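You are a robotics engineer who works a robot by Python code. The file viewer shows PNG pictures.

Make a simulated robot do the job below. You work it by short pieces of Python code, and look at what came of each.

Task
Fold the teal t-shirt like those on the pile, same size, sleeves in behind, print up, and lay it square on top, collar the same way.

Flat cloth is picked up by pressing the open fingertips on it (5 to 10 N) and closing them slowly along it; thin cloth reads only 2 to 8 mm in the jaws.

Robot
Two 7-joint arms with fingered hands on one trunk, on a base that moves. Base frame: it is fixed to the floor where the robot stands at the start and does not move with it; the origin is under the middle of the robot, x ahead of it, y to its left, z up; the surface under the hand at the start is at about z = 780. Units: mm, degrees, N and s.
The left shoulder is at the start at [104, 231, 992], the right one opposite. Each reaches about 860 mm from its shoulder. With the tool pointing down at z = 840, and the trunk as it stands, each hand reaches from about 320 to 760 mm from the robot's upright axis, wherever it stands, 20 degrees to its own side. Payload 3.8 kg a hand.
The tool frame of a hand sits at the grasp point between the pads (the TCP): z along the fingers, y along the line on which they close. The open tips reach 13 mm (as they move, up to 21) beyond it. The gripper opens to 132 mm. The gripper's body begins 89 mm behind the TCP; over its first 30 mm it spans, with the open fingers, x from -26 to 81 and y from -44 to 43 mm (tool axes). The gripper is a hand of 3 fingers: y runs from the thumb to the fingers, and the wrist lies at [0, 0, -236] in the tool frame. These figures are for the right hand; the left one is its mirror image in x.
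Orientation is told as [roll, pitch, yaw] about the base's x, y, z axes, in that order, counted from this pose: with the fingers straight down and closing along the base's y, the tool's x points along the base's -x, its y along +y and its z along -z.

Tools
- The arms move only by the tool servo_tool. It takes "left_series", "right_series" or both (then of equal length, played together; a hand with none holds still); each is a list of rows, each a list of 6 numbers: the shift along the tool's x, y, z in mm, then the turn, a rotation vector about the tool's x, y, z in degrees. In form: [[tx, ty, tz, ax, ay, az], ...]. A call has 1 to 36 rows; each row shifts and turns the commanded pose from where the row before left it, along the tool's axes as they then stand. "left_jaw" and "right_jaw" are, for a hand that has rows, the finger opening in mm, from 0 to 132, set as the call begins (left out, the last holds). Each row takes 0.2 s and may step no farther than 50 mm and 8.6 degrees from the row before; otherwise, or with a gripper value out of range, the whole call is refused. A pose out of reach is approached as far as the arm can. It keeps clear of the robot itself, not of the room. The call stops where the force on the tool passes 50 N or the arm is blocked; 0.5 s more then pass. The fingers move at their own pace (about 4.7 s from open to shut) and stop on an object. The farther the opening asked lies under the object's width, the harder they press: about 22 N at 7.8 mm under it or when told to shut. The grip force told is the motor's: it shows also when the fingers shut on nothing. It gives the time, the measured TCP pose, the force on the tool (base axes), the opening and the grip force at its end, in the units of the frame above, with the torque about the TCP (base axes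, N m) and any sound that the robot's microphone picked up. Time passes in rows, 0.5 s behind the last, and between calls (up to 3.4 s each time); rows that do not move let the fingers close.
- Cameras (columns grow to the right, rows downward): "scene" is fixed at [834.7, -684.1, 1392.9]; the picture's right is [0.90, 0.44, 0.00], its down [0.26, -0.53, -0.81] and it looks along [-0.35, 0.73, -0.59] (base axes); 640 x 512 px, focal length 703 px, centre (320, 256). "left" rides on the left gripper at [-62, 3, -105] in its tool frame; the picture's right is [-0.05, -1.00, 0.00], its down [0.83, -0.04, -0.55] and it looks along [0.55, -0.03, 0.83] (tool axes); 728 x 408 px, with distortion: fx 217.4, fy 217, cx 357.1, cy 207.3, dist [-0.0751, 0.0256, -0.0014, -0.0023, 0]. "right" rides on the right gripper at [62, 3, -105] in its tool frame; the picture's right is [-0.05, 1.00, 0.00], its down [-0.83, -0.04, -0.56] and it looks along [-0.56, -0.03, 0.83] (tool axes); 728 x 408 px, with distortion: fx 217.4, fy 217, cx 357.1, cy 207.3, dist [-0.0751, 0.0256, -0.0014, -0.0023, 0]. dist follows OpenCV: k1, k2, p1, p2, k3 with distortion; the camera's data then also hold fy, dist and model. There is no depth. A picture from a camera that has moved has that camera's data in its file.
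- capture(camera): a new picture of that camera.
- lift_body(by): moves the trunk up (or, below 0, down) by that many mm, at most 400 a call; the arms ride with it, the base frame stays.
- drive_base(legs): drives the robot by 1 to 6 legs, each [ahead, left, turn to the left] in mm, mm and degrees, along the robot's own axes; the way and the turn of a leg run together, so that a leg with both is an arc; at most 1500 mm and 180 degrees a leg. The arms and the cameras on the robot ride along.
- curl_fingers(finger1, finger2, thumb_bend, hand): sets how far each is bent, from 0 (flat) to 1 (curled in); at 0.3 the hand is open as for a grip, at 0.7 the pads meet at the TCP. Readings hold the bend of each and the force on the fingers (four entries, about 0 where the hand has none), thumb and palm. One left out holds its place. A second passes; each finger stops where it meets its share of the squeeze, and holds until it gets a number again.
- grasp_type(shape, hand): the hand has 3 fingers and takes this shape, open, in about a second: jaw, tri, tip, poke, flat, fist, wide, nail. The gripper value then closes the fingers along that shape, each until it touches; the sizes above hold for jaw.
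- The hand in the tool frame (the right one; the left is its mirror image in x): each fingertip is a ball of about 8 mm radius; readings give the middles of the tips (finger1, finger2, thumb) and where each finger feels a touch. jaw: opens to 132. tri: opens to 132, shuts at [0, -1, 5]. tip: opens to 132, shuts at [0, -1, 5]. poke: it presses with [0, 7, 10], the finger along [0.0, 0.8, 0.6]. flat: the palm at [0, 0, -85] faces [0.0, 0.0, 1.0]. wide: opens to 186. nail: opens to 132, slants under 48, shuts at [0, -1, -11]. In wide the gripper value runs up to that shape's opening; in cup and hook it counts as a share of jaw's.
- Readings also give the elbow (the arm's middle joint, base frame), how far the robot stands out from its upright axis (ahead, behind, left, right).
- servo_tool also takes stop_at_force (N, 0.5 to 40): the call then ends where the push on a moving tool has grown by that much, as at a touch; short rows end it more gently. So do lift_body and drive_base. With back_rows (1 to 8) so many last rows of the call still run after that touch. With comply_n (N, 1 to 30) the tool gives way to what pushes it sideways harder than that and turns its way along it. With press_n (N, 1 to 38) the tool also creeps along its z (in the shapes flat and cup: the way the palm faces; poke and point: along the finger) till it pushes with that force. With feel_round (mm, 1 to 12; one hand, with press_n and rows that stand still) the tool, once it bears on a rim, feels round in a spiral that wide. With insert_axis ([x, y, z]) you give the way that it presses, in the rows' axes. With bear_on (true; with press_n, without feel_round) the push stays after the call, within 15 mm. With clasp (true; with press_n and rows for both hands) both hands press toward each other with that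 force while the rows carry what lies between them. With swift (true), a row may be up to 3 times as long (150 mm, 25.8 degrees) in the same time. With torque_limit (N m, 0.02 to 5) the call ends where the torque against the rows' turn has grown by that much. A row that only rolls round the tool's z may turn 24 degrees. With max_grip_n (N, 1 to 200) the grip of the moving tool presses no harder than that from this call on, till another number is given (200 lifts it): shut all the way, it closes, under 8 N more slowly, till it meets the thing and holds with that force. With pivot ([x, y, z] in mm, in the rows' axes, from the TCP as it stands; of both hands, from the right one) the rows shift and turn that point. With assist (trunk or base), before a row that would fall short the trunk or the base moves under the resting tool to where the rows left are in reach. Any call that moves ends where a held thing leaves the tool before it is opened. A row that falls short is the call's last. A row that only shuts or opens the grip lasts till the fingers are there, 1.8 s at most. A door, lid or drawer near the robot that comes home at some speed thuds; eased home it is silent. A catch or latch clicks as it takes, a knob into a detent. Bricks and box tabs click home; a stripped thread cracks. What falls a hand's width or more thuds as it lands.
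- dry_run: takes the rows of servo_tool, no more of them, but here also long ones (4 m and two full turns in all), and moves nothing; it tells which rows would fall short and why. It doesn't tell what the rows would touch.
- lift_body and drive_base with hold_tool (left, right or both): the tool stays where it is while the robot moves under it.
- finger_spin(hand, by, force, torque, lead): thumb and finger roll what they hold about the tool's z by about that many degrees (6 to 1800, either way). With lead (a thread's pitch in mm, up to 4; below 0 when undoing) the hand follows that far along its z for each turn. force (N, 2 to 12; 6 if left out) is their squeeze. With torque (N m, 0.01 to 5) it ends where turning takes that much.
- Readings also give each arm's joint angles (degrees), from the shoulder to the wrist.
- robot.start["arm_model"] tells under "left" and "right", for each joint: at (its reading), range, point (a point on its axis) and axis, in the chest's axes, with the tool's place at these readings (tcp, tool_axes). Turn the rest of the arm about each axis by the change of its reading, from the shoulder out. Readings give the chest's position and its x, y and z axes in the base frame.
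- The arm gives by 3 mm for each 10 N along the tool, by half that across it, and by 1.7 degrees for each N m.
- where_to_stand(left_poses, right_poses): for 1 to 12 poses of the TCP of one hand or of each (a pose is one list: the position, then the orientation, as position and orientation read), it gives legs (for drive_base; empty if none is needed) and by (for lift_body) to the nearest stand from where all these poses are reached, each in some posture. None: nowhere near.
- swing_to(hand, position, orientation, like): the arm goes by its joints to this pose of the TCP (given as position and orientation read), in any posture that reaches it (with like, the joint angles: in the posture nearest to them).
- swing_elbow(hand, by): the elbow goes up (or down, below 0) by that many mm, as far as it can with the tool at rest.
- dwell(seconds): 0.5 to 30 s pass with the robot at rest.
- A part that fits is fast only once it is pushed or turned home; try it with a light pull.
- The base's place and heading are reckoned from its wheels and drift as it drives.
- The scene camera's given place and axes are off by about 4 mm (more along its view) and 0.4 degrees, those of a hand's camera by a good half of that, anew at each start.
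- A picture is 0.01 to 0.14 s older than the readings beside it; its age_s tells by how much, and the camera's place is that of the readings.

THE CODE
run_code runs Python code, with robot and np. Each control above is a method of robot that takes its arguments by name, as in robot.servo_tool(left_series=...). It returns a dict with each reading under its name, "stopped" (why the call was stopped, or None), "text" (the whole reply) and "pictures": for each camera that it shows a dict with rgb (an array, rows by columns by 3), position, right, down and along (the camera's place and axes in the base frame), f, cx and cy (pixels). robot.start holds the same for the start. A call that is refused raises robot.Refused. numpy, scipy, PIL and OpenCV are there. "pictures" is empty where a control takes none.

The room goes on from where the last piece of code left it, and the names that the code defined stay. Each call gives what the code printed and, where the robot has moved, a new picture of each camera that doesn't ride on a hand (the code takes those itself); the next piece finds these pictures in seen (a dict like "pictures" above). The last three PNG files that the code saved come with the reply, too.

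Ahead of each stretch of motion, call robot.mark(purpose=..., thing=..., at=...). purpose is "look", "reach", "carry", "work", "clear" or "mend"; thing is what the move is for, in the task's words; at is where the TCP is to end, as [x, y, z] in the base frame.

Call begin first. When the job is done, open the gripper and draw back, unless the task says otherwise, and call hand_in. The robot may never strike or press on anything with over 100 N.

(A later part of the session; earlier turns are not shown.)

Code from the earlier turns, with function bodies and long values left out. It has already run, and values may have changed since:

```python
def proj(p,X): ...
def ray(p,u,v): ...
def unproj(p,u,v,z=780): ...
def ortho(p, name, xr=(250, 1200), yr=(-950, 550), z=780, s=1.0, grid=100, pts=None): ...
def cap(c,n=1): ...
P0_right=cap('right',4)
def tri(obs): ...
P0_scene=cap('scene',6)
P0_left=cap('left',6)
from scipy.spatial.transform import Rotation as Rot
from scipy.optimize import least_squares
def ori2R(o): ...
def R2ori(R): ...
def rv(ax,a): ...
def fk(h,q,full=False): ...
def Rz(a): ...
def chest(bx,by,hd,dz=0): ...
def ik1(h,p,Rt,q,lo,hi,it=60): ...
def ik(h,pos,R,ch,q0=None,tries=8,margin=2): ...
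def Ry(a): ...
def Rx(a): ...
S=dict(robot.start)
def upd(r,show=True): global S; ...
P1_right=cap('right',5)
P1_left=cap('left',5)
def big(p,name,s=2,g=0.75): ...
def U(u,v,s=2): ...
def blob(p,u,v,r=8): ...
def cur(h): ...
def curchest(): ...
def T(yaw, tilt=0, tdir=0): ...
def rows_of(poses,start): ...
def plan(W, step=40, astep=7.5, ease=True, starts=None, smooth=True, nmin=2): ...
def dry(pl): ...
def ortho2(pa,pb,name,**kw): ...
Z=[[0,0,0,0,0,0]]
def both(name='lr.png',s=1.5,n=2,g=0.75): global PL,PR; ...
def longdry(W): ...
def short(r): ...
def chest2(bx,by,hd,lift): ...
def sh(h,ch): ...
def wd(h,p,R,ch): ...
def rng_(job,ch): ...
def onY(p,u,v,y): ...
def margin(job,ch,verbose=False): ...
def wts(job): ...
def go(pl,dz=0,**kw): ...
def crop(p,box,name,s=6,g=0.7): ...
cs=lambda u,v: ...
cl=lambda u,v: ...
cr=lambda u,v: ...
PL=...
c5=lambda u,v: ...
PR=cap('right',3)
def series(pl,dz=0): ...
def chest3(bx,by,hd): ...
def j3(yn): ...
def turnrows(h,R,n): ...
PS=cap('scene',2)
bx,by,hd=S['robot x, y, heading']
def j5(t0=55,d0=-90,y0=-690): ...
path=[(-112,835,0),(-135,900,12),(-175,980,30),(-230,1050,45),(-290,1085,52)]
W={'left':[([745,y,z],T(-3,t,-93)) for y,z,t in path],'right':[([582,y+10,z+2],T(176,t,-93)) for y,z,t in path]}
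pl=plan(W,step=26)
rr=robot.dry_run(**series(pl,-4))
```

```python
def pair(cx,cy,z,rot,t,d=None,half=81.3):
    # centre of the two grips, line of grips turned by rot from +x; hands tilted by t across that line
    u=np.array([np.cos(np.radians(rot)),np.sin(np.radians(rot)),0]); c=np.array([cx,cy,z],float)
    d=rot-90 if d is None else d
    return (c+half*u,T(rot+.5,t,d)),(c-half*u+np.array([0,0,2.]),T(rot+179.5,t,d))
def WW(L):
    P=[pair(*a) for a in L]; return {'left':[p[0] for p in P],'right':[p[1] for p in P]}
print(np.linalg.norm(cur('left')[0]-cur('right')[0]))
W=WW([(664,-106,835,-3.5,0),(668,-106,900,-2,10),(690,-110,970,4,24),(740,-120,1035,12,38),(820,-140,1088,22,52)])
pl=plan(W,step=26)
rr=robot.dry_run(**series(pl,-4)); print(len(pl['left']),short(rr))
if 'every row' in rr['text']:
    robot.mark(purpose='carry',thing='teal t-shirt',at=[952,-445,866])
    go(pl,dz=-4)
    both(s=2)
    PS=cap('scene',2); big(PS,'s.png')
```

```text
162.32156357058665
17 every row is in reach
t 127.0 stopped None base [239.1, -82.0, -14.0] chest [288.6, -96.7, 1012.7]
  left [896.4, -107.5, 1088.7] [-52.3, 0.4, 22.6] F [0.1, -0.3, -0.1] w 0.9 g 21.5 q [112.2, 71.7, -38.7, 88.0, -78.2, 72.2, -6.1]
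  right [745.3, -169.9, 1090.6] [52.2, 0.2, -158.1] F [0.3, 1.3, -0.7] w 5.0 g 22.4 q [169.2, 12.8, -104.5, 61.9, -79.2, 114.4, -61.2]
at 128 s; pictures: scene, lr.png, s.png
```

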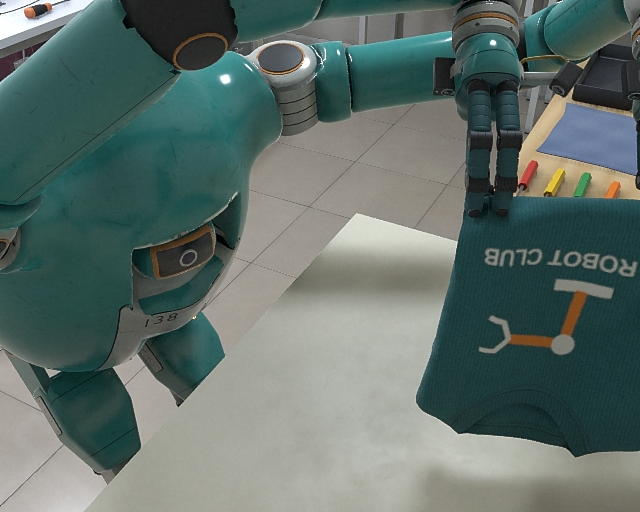

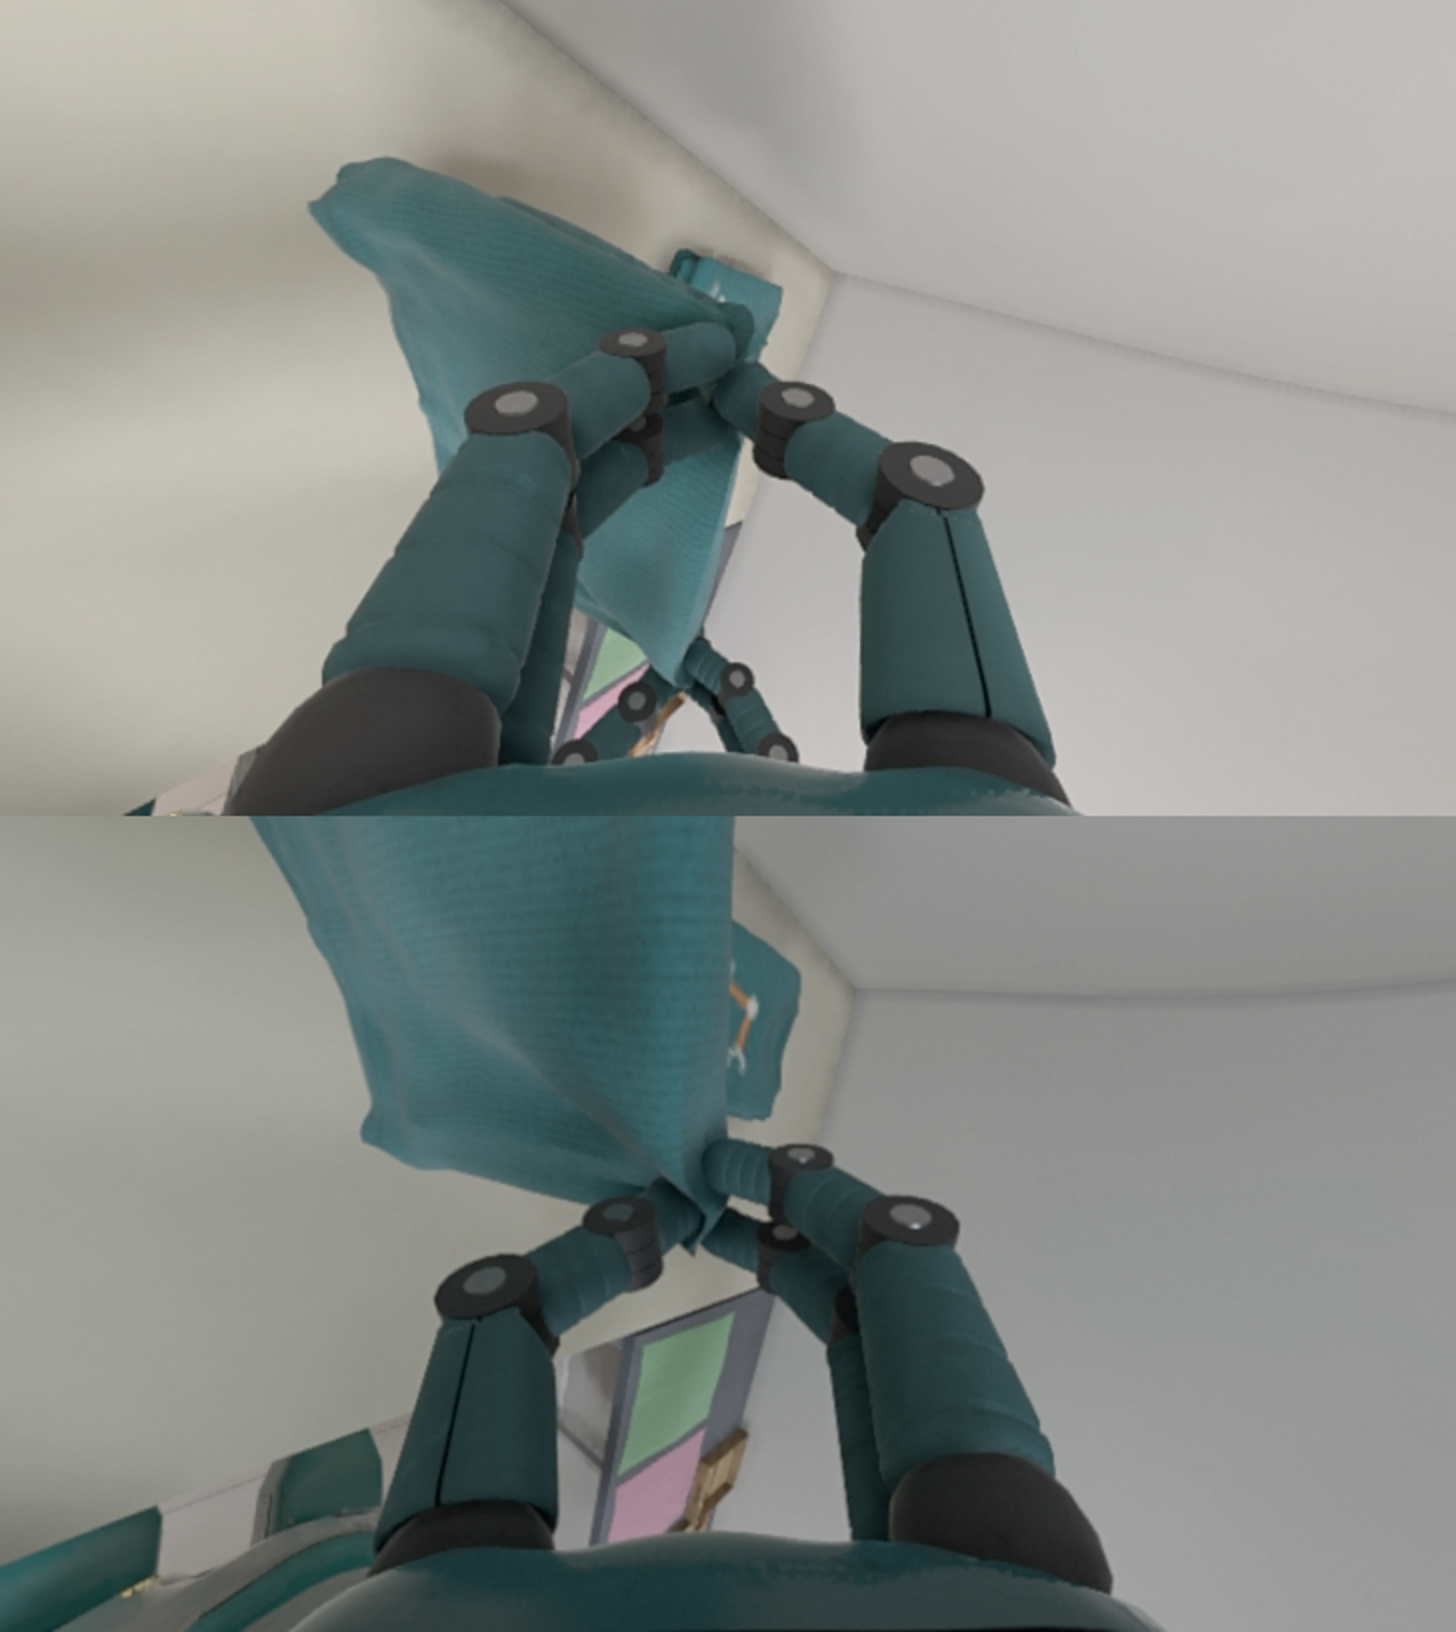

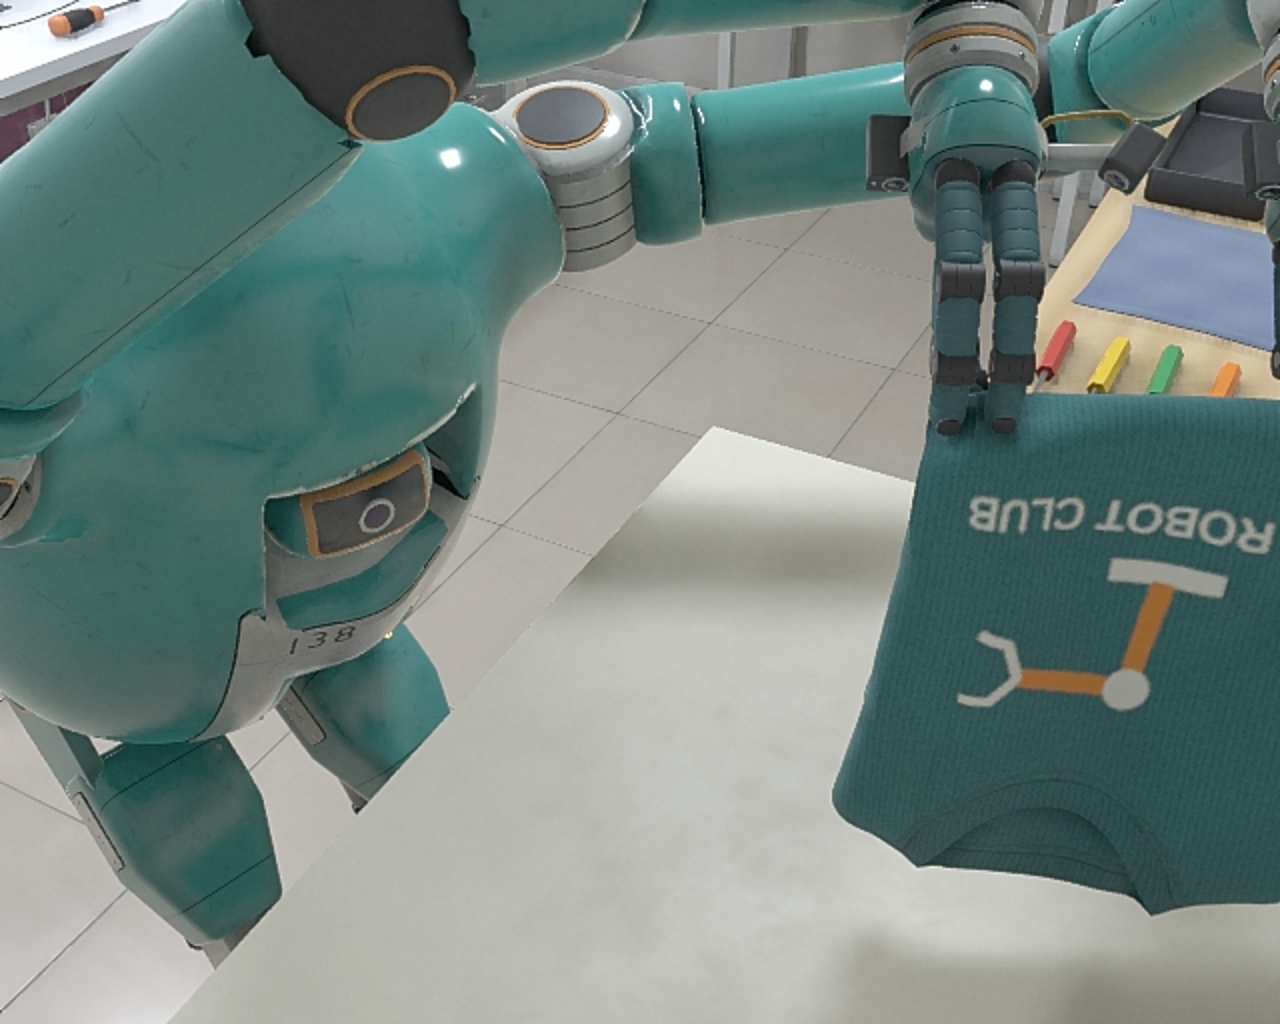

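```python
pL,RL=cur('left');pR,RR=cur('right'); u=(pL-pR);u[2]=0;u/=np.linalg.norm(u); n=np.array([u[1],-u[0],0]); c=(pL+pR)/2
def onplane(p,uu,vv,off):
    d=ray(p,uu,vv); t=((c+off*n-p['position'])@n)/(d@n); X=p['position']+t*d; return np.round([(X-c)@u,X[2]-c[2]],0).tolist()
for off in (8,16):
    print(off,{k:onplane(PS,*U(*v),off) for k,v in dict(tipR=(1153,914),tipL=(918,866),shoulder=(835,805),neck=(1040,876),circle=(1126,688),topedge=(1150,396),corner=(930,420),fingers=(975,428),textL=(970,512),textR=(1272,536)).items()})
print('hem',onplane(PL,*U(310,205),-10),onplane(PL,*U(385,158),0),onplane(PR,*U(362,1135-816),-10))
bx,by,hd=S['robot x, y, heading']
ortho(PS,'o.png',xr=(0,600),yr=(-500,300),z=780,s=1.5,grid=50,pts=[(bx,by)]+[(bx+125*np.cos(a),by+125*np.sin(a)) for a in np.linspace(0,6.28,24)]);
```

```text
8 {'tipR': [49.0, -318.0], 'tipL': [-79.0, -288.0], 'shoulder': [-127.0, -244.0], 'neck': [-15.0, -291.0], 'circle': [3.0, -155.0], 'topedge': [-20.0, 5.0], 'corner': [-107.0, -10.0], 'fingers': [-88.0, -13.0], 'textL': [-84.0, -56.0], 'textR': [46.0, -63.0]}
16 {'tipR': [46.0, -308.0], 'tipL': [-81.0, -279.0], 'shoulder': [-128.0, -236.0], 'neck': [-18.0, -282.0], 'circle': [-1.0, -148.0], 'topedge': [-23.0, 10.0], 'corner': [-108.0, -5.0], 'fingers': [-89.0, -8.0], 'textL': [-86.0, -50.0], 'textR': [42.0, -57.0]}
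hem [94.0, -313.0] [127.0, -194.0] [-116.0, -322.0]
at 128 s; pictures: o.png
```

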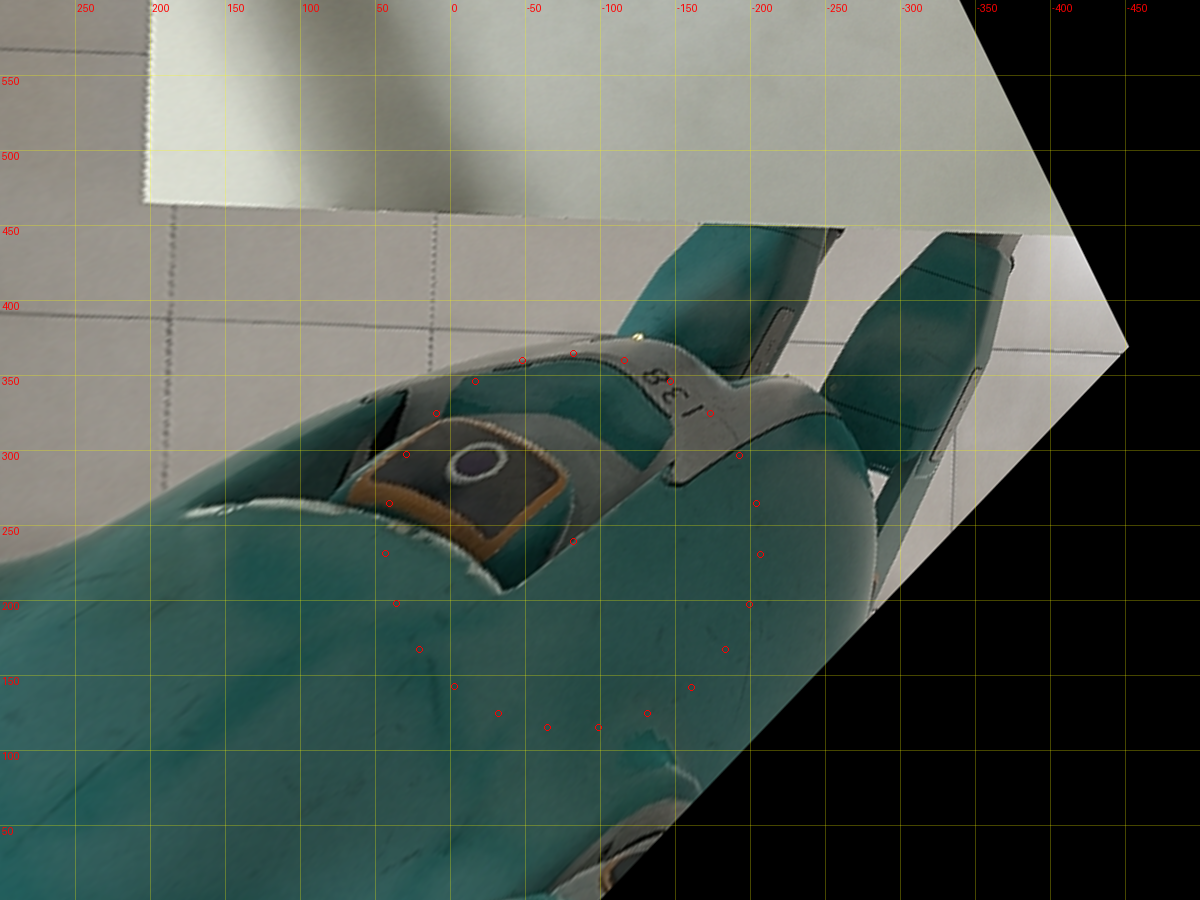

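```python
# flat-shirt points from the first scene picture (2x pixel coordinates), and the same points now
flat={'circle':(967,689),'tipA':(977,563),'tipB':(1143,612),'clawtop':(1096,720),'clawbot':(1075,757),'clawroot':(1050,726),'barA':(891,735),'barB':(968,759),'textA':(856,753),'textB':(1078,832)}
now ={'circle':(1126,688),'tipA':(1153,914),'tipB':(918,866),'clawtop':(958,699),'clawbot':(980,636),'clawroot':(1020,679),'barA':(1225,587),'barB':(1110,570),'textA':(1273,537),'textB':(970,512)}
F={k:unproj(P0_scene,*U(*v),784) for k,v in flat.items()}
def fit(keys):
    O=np.array([F[k]-F['circle'] for k in keys]);I=np.array([U(*now[k]) for k in keys])
    def f(x): return (proj(PS,O@Rot.from_rotvec(x[:3]).as_matrix().T+x[3:])-I).ravel()
    R_=np.stack([-u,[0,0,-1],np.cross(-u,[0,0,-1])],1)
    r=least_squares(f,np.r_[Rot.from_matrix(R_).as_rotvec(),c+[0,0,-130]]); Rm=Rot.from_rotvec(r.x[:3]).as_matrix()
    out={k:(Rm@(F[k]-F['circle'])+r.x[3:]) for k in F}
    return np.abs(r.fun).max().round(1),{k:np.round([(v-c)@u,(v-c)@n,v[2]-c[2]]).tolist() for k,v in out.items() if k in('circle','tipA','tipB','textA','textB')}
print(fit(list(F))); print(fit([k for k in F if 'tip' not in k]))
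crop(PL,(130,50,420,260),'c1.png',4)
```

```text
(np.float64(7.1), {'circle': [3.0, 17.0, -149.0], 'tipA': [32.0, 37.0, -276.0], 'tipB': [-82.0, 29.0, -275.0], 'textA': [47.0, 7.0, -66.0], 'textB': [-85.0, -2.0, -65.0]})
(np.float64(4.5), {'circle': [-2.0, 25.0, -143.0], 'tipA': [20.0, 48.0, -270.0], 'tipB': [-93.0, 55.0, -260.0], 'textA': [46.0, 7.0, -64.0], 'textB': [-85.0, 14.0, -53.0]})
at 128 s; pictures: c1.png
```

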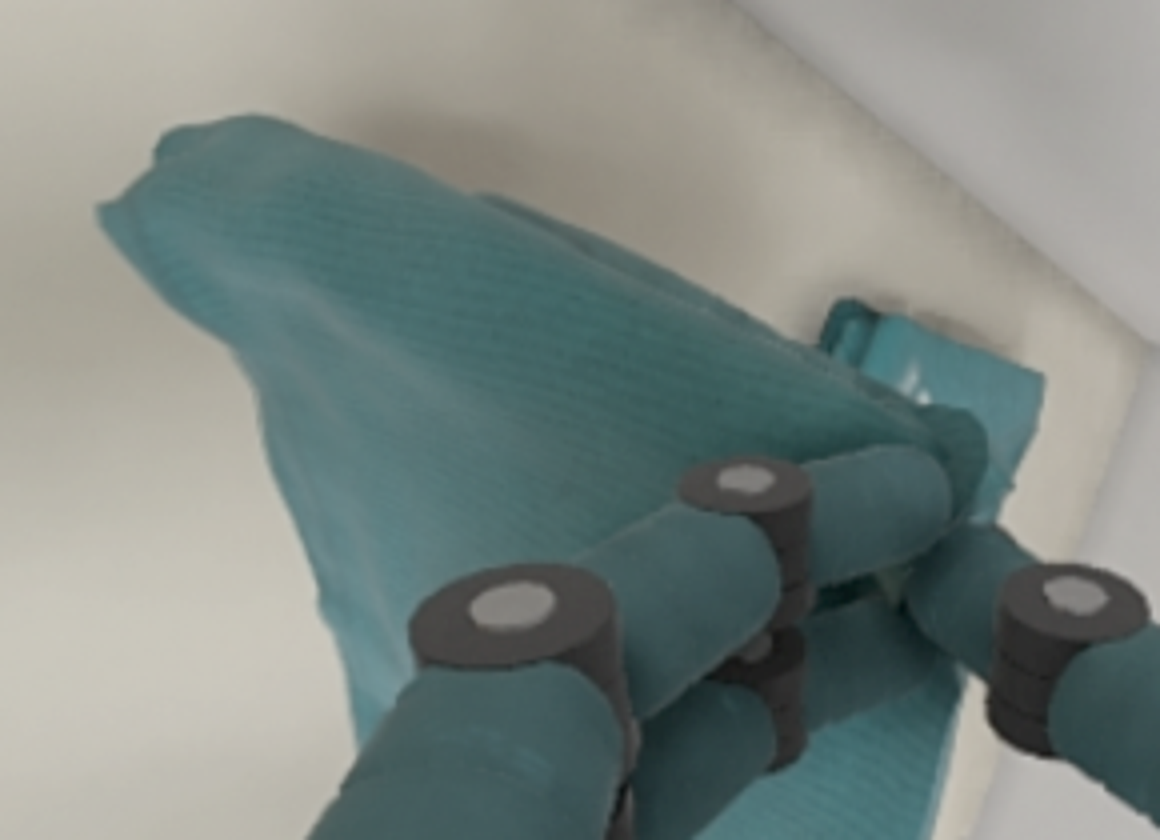

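```python
robot.mark(purpose='carry',thing='teal t-shirt',at=[952,-445,866])
upd(robot.lift_body(by=35))
r=upd(robot.drive_base(legs=[[101,-93,-24]]))
both(s=2,n=3)
ortho2(PL,PR,'o.png',xr=(700,1050),yr=(-750,-330),z=828,s=2.4,grid=50);
```

```text
t 129.0 stopped None base [239.2, -82.0, -14.0] chest [283.4, -95.2, 1043.7]
  left [896.5, -107.8, 1123.4] [-52.3, 0.5, 22.6] F [0.2, -0.6, -0.3] w 0.9 g 21.8 q [108.1, 67.8, -33.4, 86.0, -81.5, 75.8, -6.3]
  right [746.1, -170.6, 1124.7] [52.1, 0.3, -158.1] F [0.3, 1.2, -0.9] w 5.0 g 22.2 q [165.9, 12.5, -102.5, 60.1, -81.5, 115.3, -62.5]
t 131.1 stopped None base [286.8, -214.4, -38.2] chest [324.3, -244.6, 1043.8]
  left [881.1, -501.1, 1124.1] [-52.3, 0.4, -1.0] F [-0.3, -0.1, -0.4] w 0.9 g 21.9 q [108.1, 67.8, -33.4, 86.1, -81.5, 75.8, -6.2]
  right [718.1, -498.8, 1125.0] [52.1, 0.3, 178.3] F [1.0, 0.7, -1.0] w 5.0 g 21.7 q [165.9, 12.5, -102.6, 60.2, -81.4, 115.3, -62.5]
at 132 s; pictures: scene, lr.png, o.png
```

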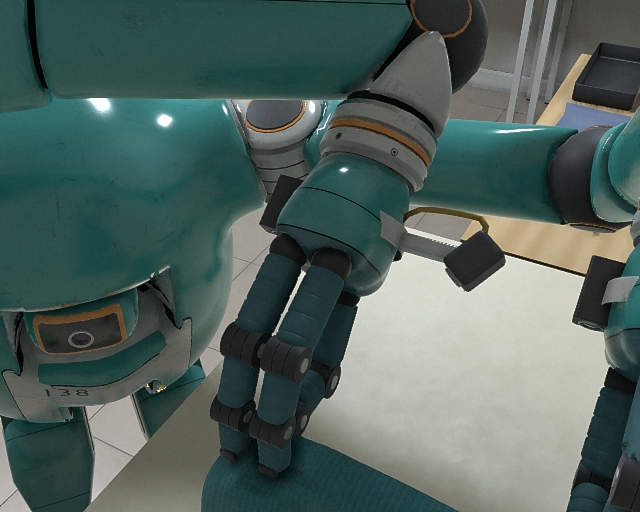

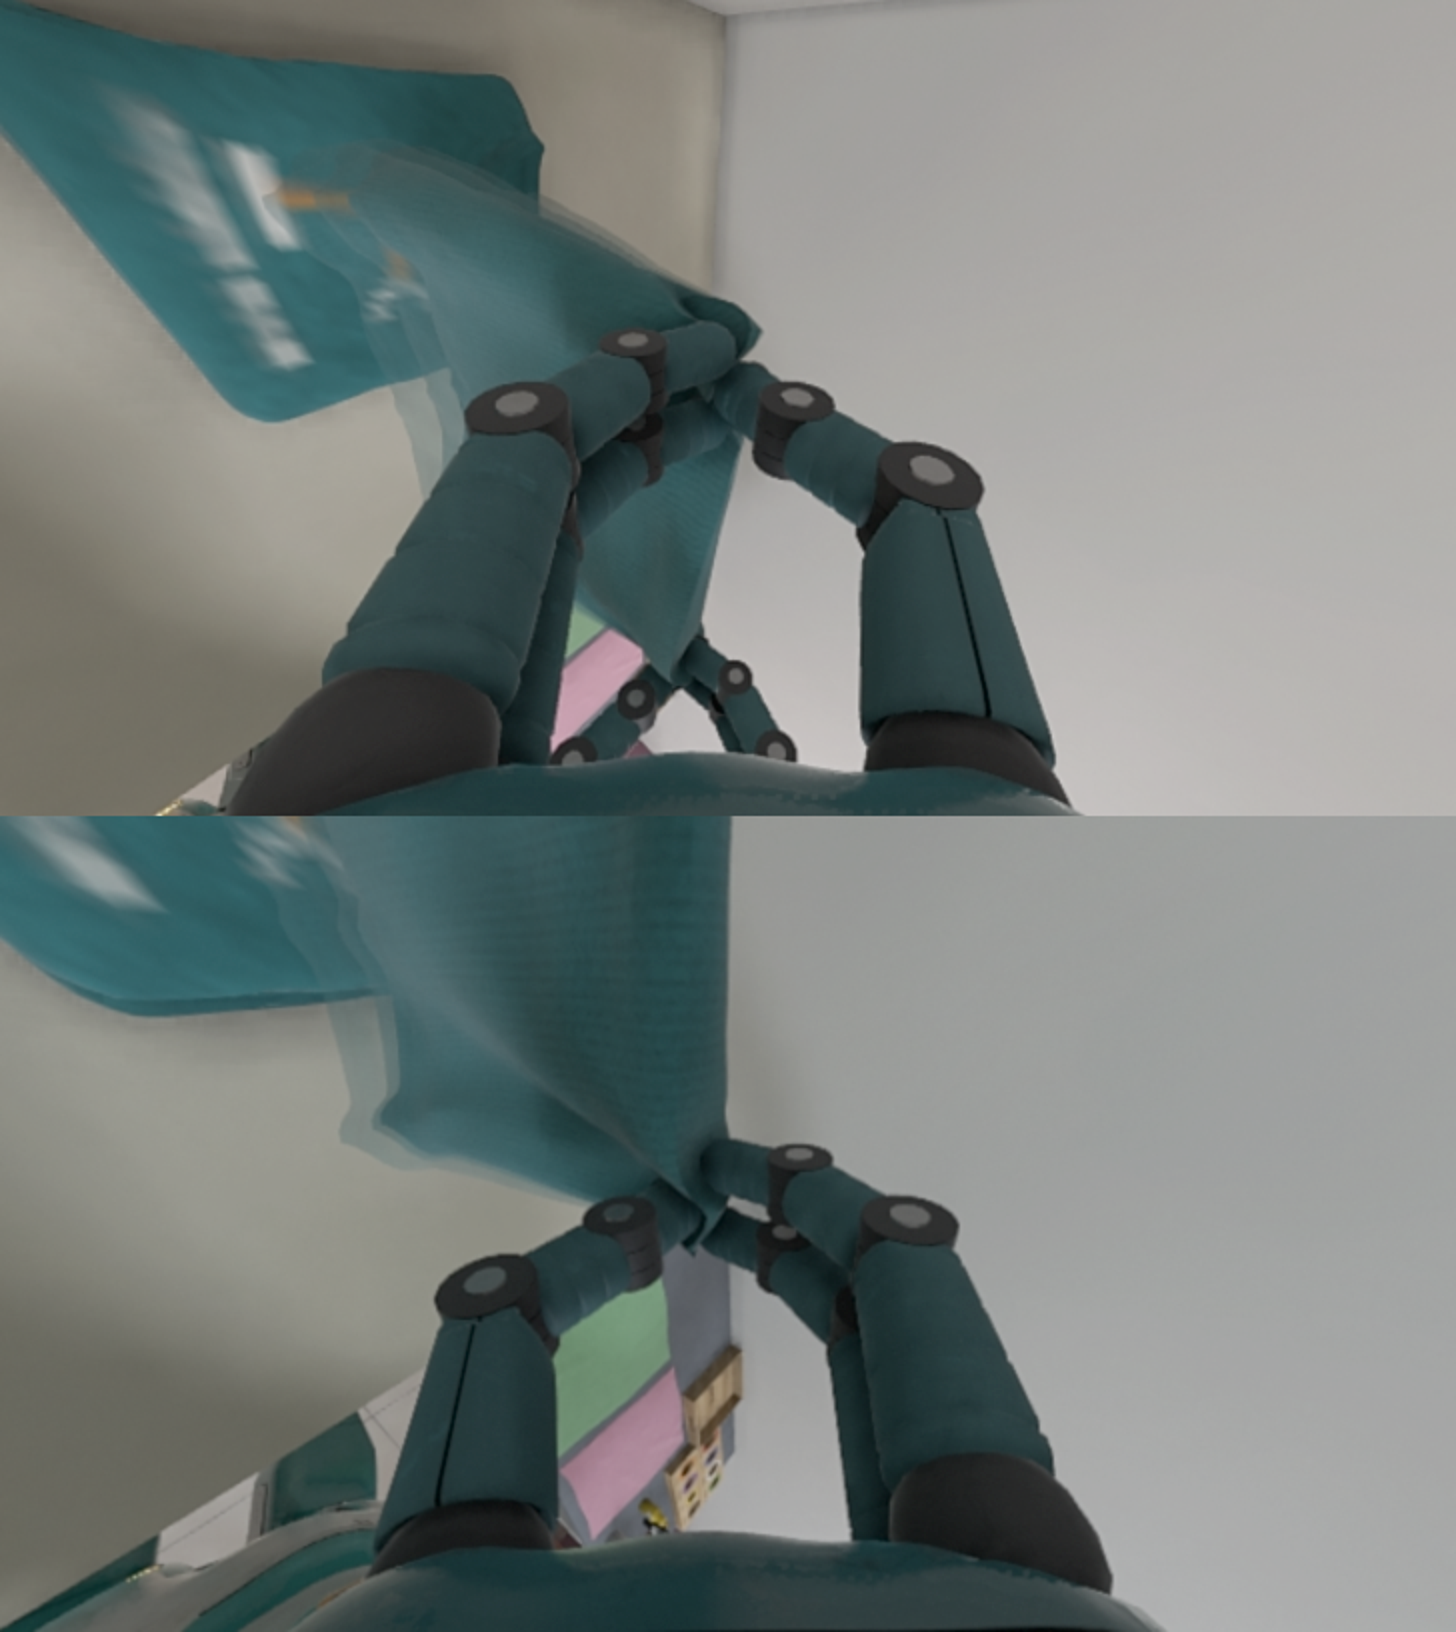

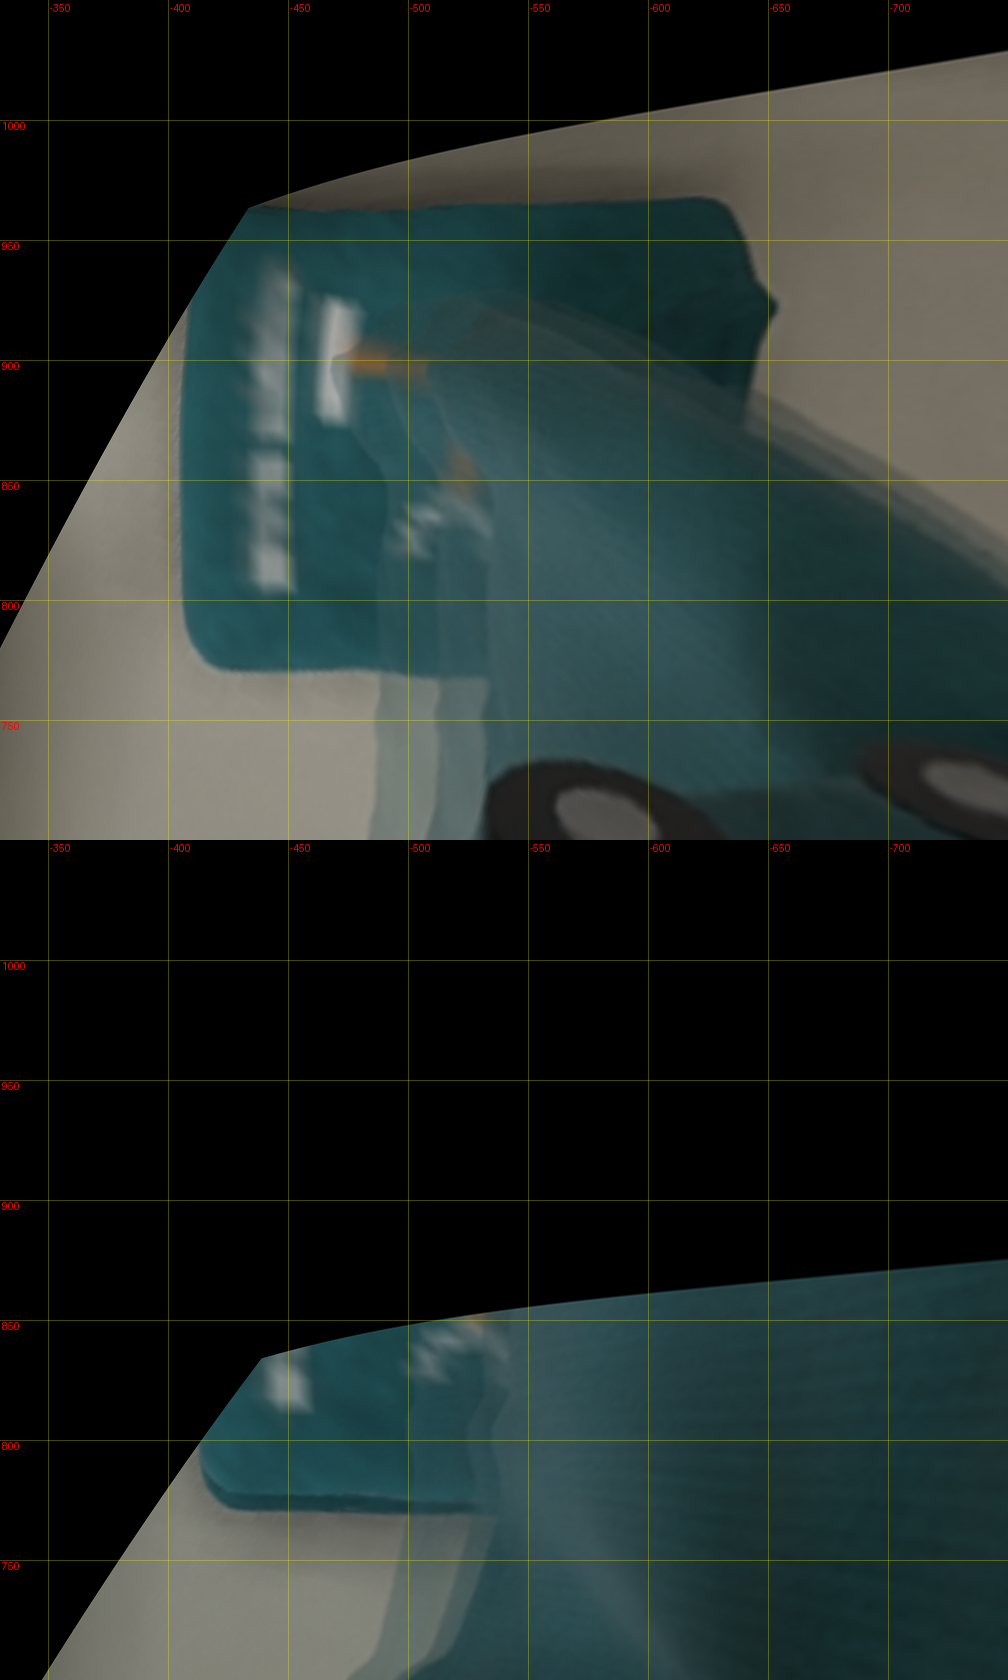

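```python
cx=870
L1=[(cx,-670,1118,-1,60)]
L2=[(cx,-655,1085,-1,56),(cx,-615,1035,-1,50),(cx,-545,965,-1,42),(cx,-475,898,-1,36),(cx,-432,866,-1,35)]
L3=[(cx,-410,866,-1,26),(cx,-380,864,-1,14),(cx,-360,880,-1,6)]
pl1=plan(WW(L1),step=18); print(len(pl1['left']),short(robot.dry_run(**series(pl1))))
pl=plan(WW(L1+L2+L3),step=24); print(len(pl['left']),robot.dry_run(**series(pl))['text'])
```

```text
13 every row is in reach
29 every row is in reach
left fingertips at the last pose, as now bent (base frame): [[963.0, -360.0, 876.0], [939.0, -360.0, 877.0], [951.0, -371.0, 878.0]]
right fingertips at the last pose, as now bent (base frame): [[800.0, -364.0, 878.0], [776.0, -361.0, 877.0], [788.0, -347.0, 879.0]]
at 133 s; pictures: scene
```

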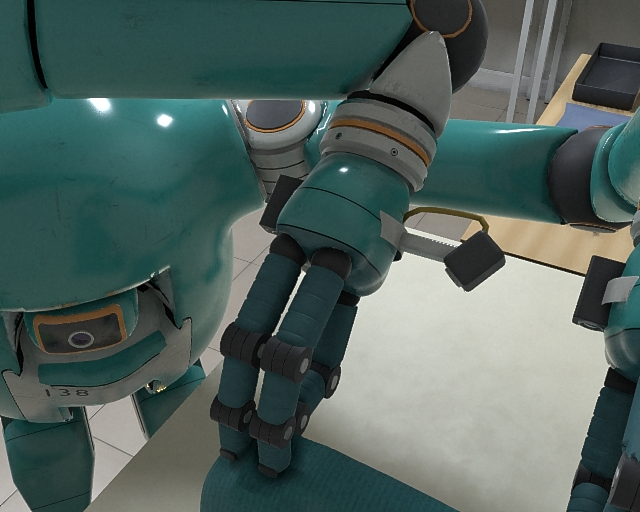

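```python
PL=cap('left',1)
def bearing(p,pts):
    return [(p['position'][:2],ray(p,*U(*q))[:2]/np.linalg.norm(ray(p,*U(*q))[:2])) for q in pts]
B=bearing(P0_right,[(330,640),(222,810)])+bearing(P1_right,[(320,640),(187,810)])+bearing(PL,[(730,15),(1000,4)])
A=np.zeros((2,2));b=np.zeros(2)
for o,d in B: M=np.eye(2)-np.outer(d,d);A+=M;b+=M@o
X=np.linalg.solve(A,b);print('room corner',X,[round(float(d[0]*(X-o)[1]-d[1]*(X-o)[0]),1) for o,d in B])
print('table back edge',[unproj(P1_right,*U(u_,v_),784).round().tolist() for u_,v_ in [(520,545),(700,544),(900,539),(1200,526)]],[unproj(PL,*U(u_,v_),781).round().tolist() for u_,v_ in [(692,1),(726,15),(716,250)]])
crop(P1_right,(240,240,480,300),'c1.png',6); crop(PL,(280,0,560,100),'c2.png',5)
# camera box of the right hand, seen by the scene camera
PS=cap('scene',1); pR,RR=cur('right'); 
def toolplane(p,u_,v_):
    d=ray(p,u_,v_); t=((pR+3*RR[:,1]-p['position'])@RR[:,1])/(d@RR[:,1]); return (RR.T@(p['position']+t*d-pR)).round().tolist()
print([toolplane(PS,*q) for q in [(506,258),(482,232),(470,291),(445,262),(489,218),(262,218),(255,465)]])
```

```text
room corner [1056.05988195 -988.94302006] [19.1, -5.4, -4.2, -9.4, -4.6, 4.5]
table back edge [[1046.0, -792.0, 784.0], [1054.0, -558.0, 784.0], [1062.0, -302.0, 784.0], [1069.0, 96.0, 784.0]] [[1056.0, -893.0, 781.0], [1054.0, -955.0, 781.0], [780.0, -955.0, 781.0]]
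[[76.0, 3.0, -118.0], [62.0, 3.0, -127.0], [66.0, 3.0, -98.0], [50.0, 3.0, -108.0], [63.0, 3.0, -135.0], [-50.0, 3.0, -103.0], [-2.0, 3.0, 12.0]]
at 133 s; pictures: c1.png, c2.png
```

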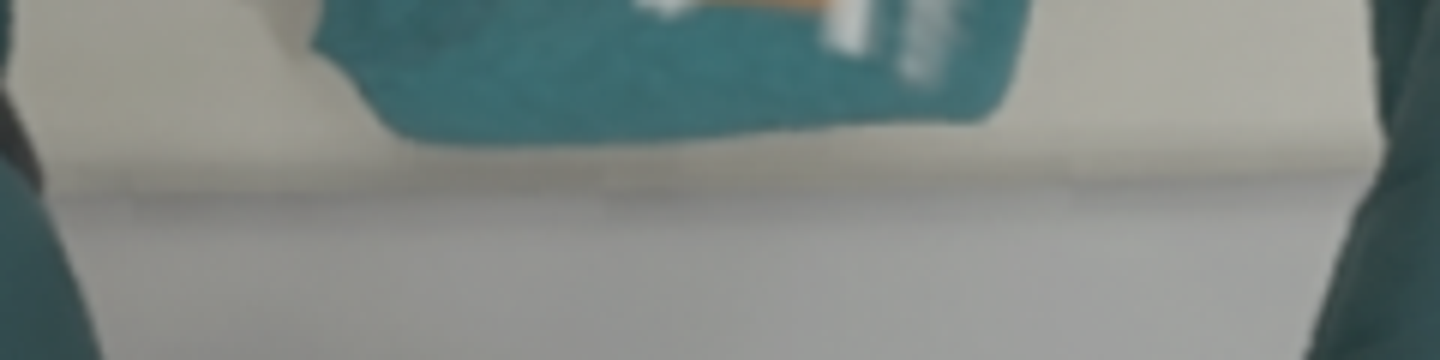

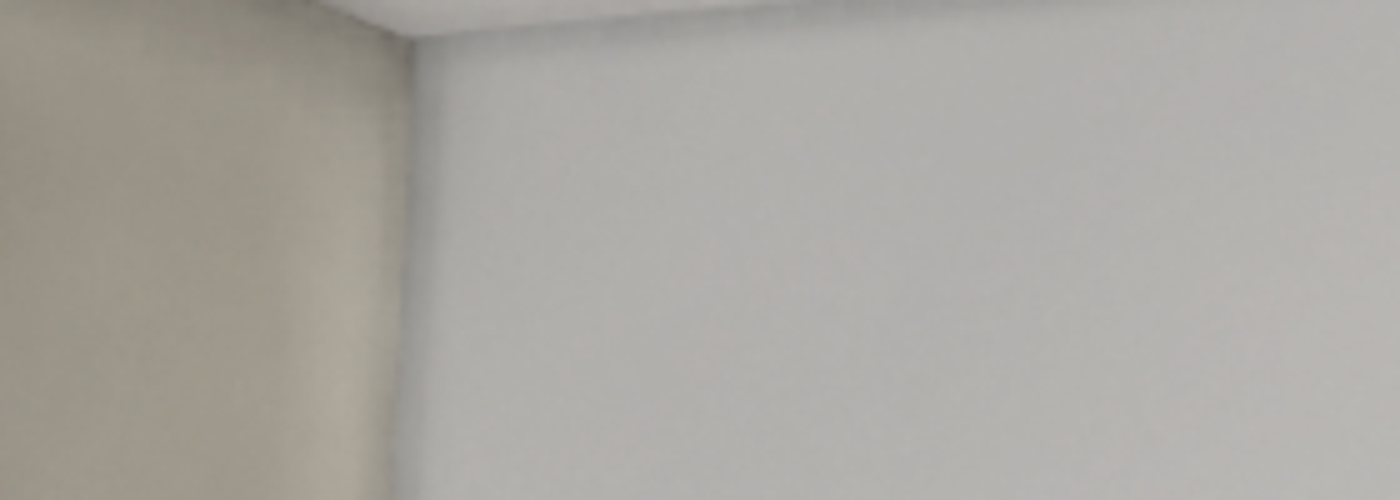

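```python
def WL(L,lean=4):
    W=WW(L); return {h:[(p,Ry(-lean)@R) for p,R in W[h]] for h in W}
pl1=plan(WL(L1),step=13); rr=robot.dry_run(**series(pl1)); print(len(pl1['left']),short(rr))
if 'every row' in rr['text']:
    go(pl1)
    print(S['left_elbow'],S['right_elbow'])
    both(s=2,n=1)
    ortho2(PL,PR,'o.png',xr=(700,1050),yr=(-750,-330),z=828,s=2.4,grid=50);
```

```text
17 every row is in reach
t 137.2 stopped None base [286.9, -214.6, -38.2] chest [324.2, -244.5, 1043.8]
  left [951.4, -671.6, 1118.2] [-59.9, -3.4, -0.6] F [0.1, -0.2, -0.4] w 0.9 g 22.0 q [123.2, 38.5, -39.2, 35.0, -88.4, 64.6, -34.7]
  right [788.2, -668.5, 1120.2] [60.0, 4.4, 178.9] F [1.0, 1.1, -1.0] w 5.0 g 22.0 q [155.4, 15.9, -113.4, 45.5, -97.7, 100.4, -77.5]
[778.0, -253.1, 1113.1] [490.2, -518.1, 1221.0]
at 137 s; pictures: scene, lr.png, o.png
```

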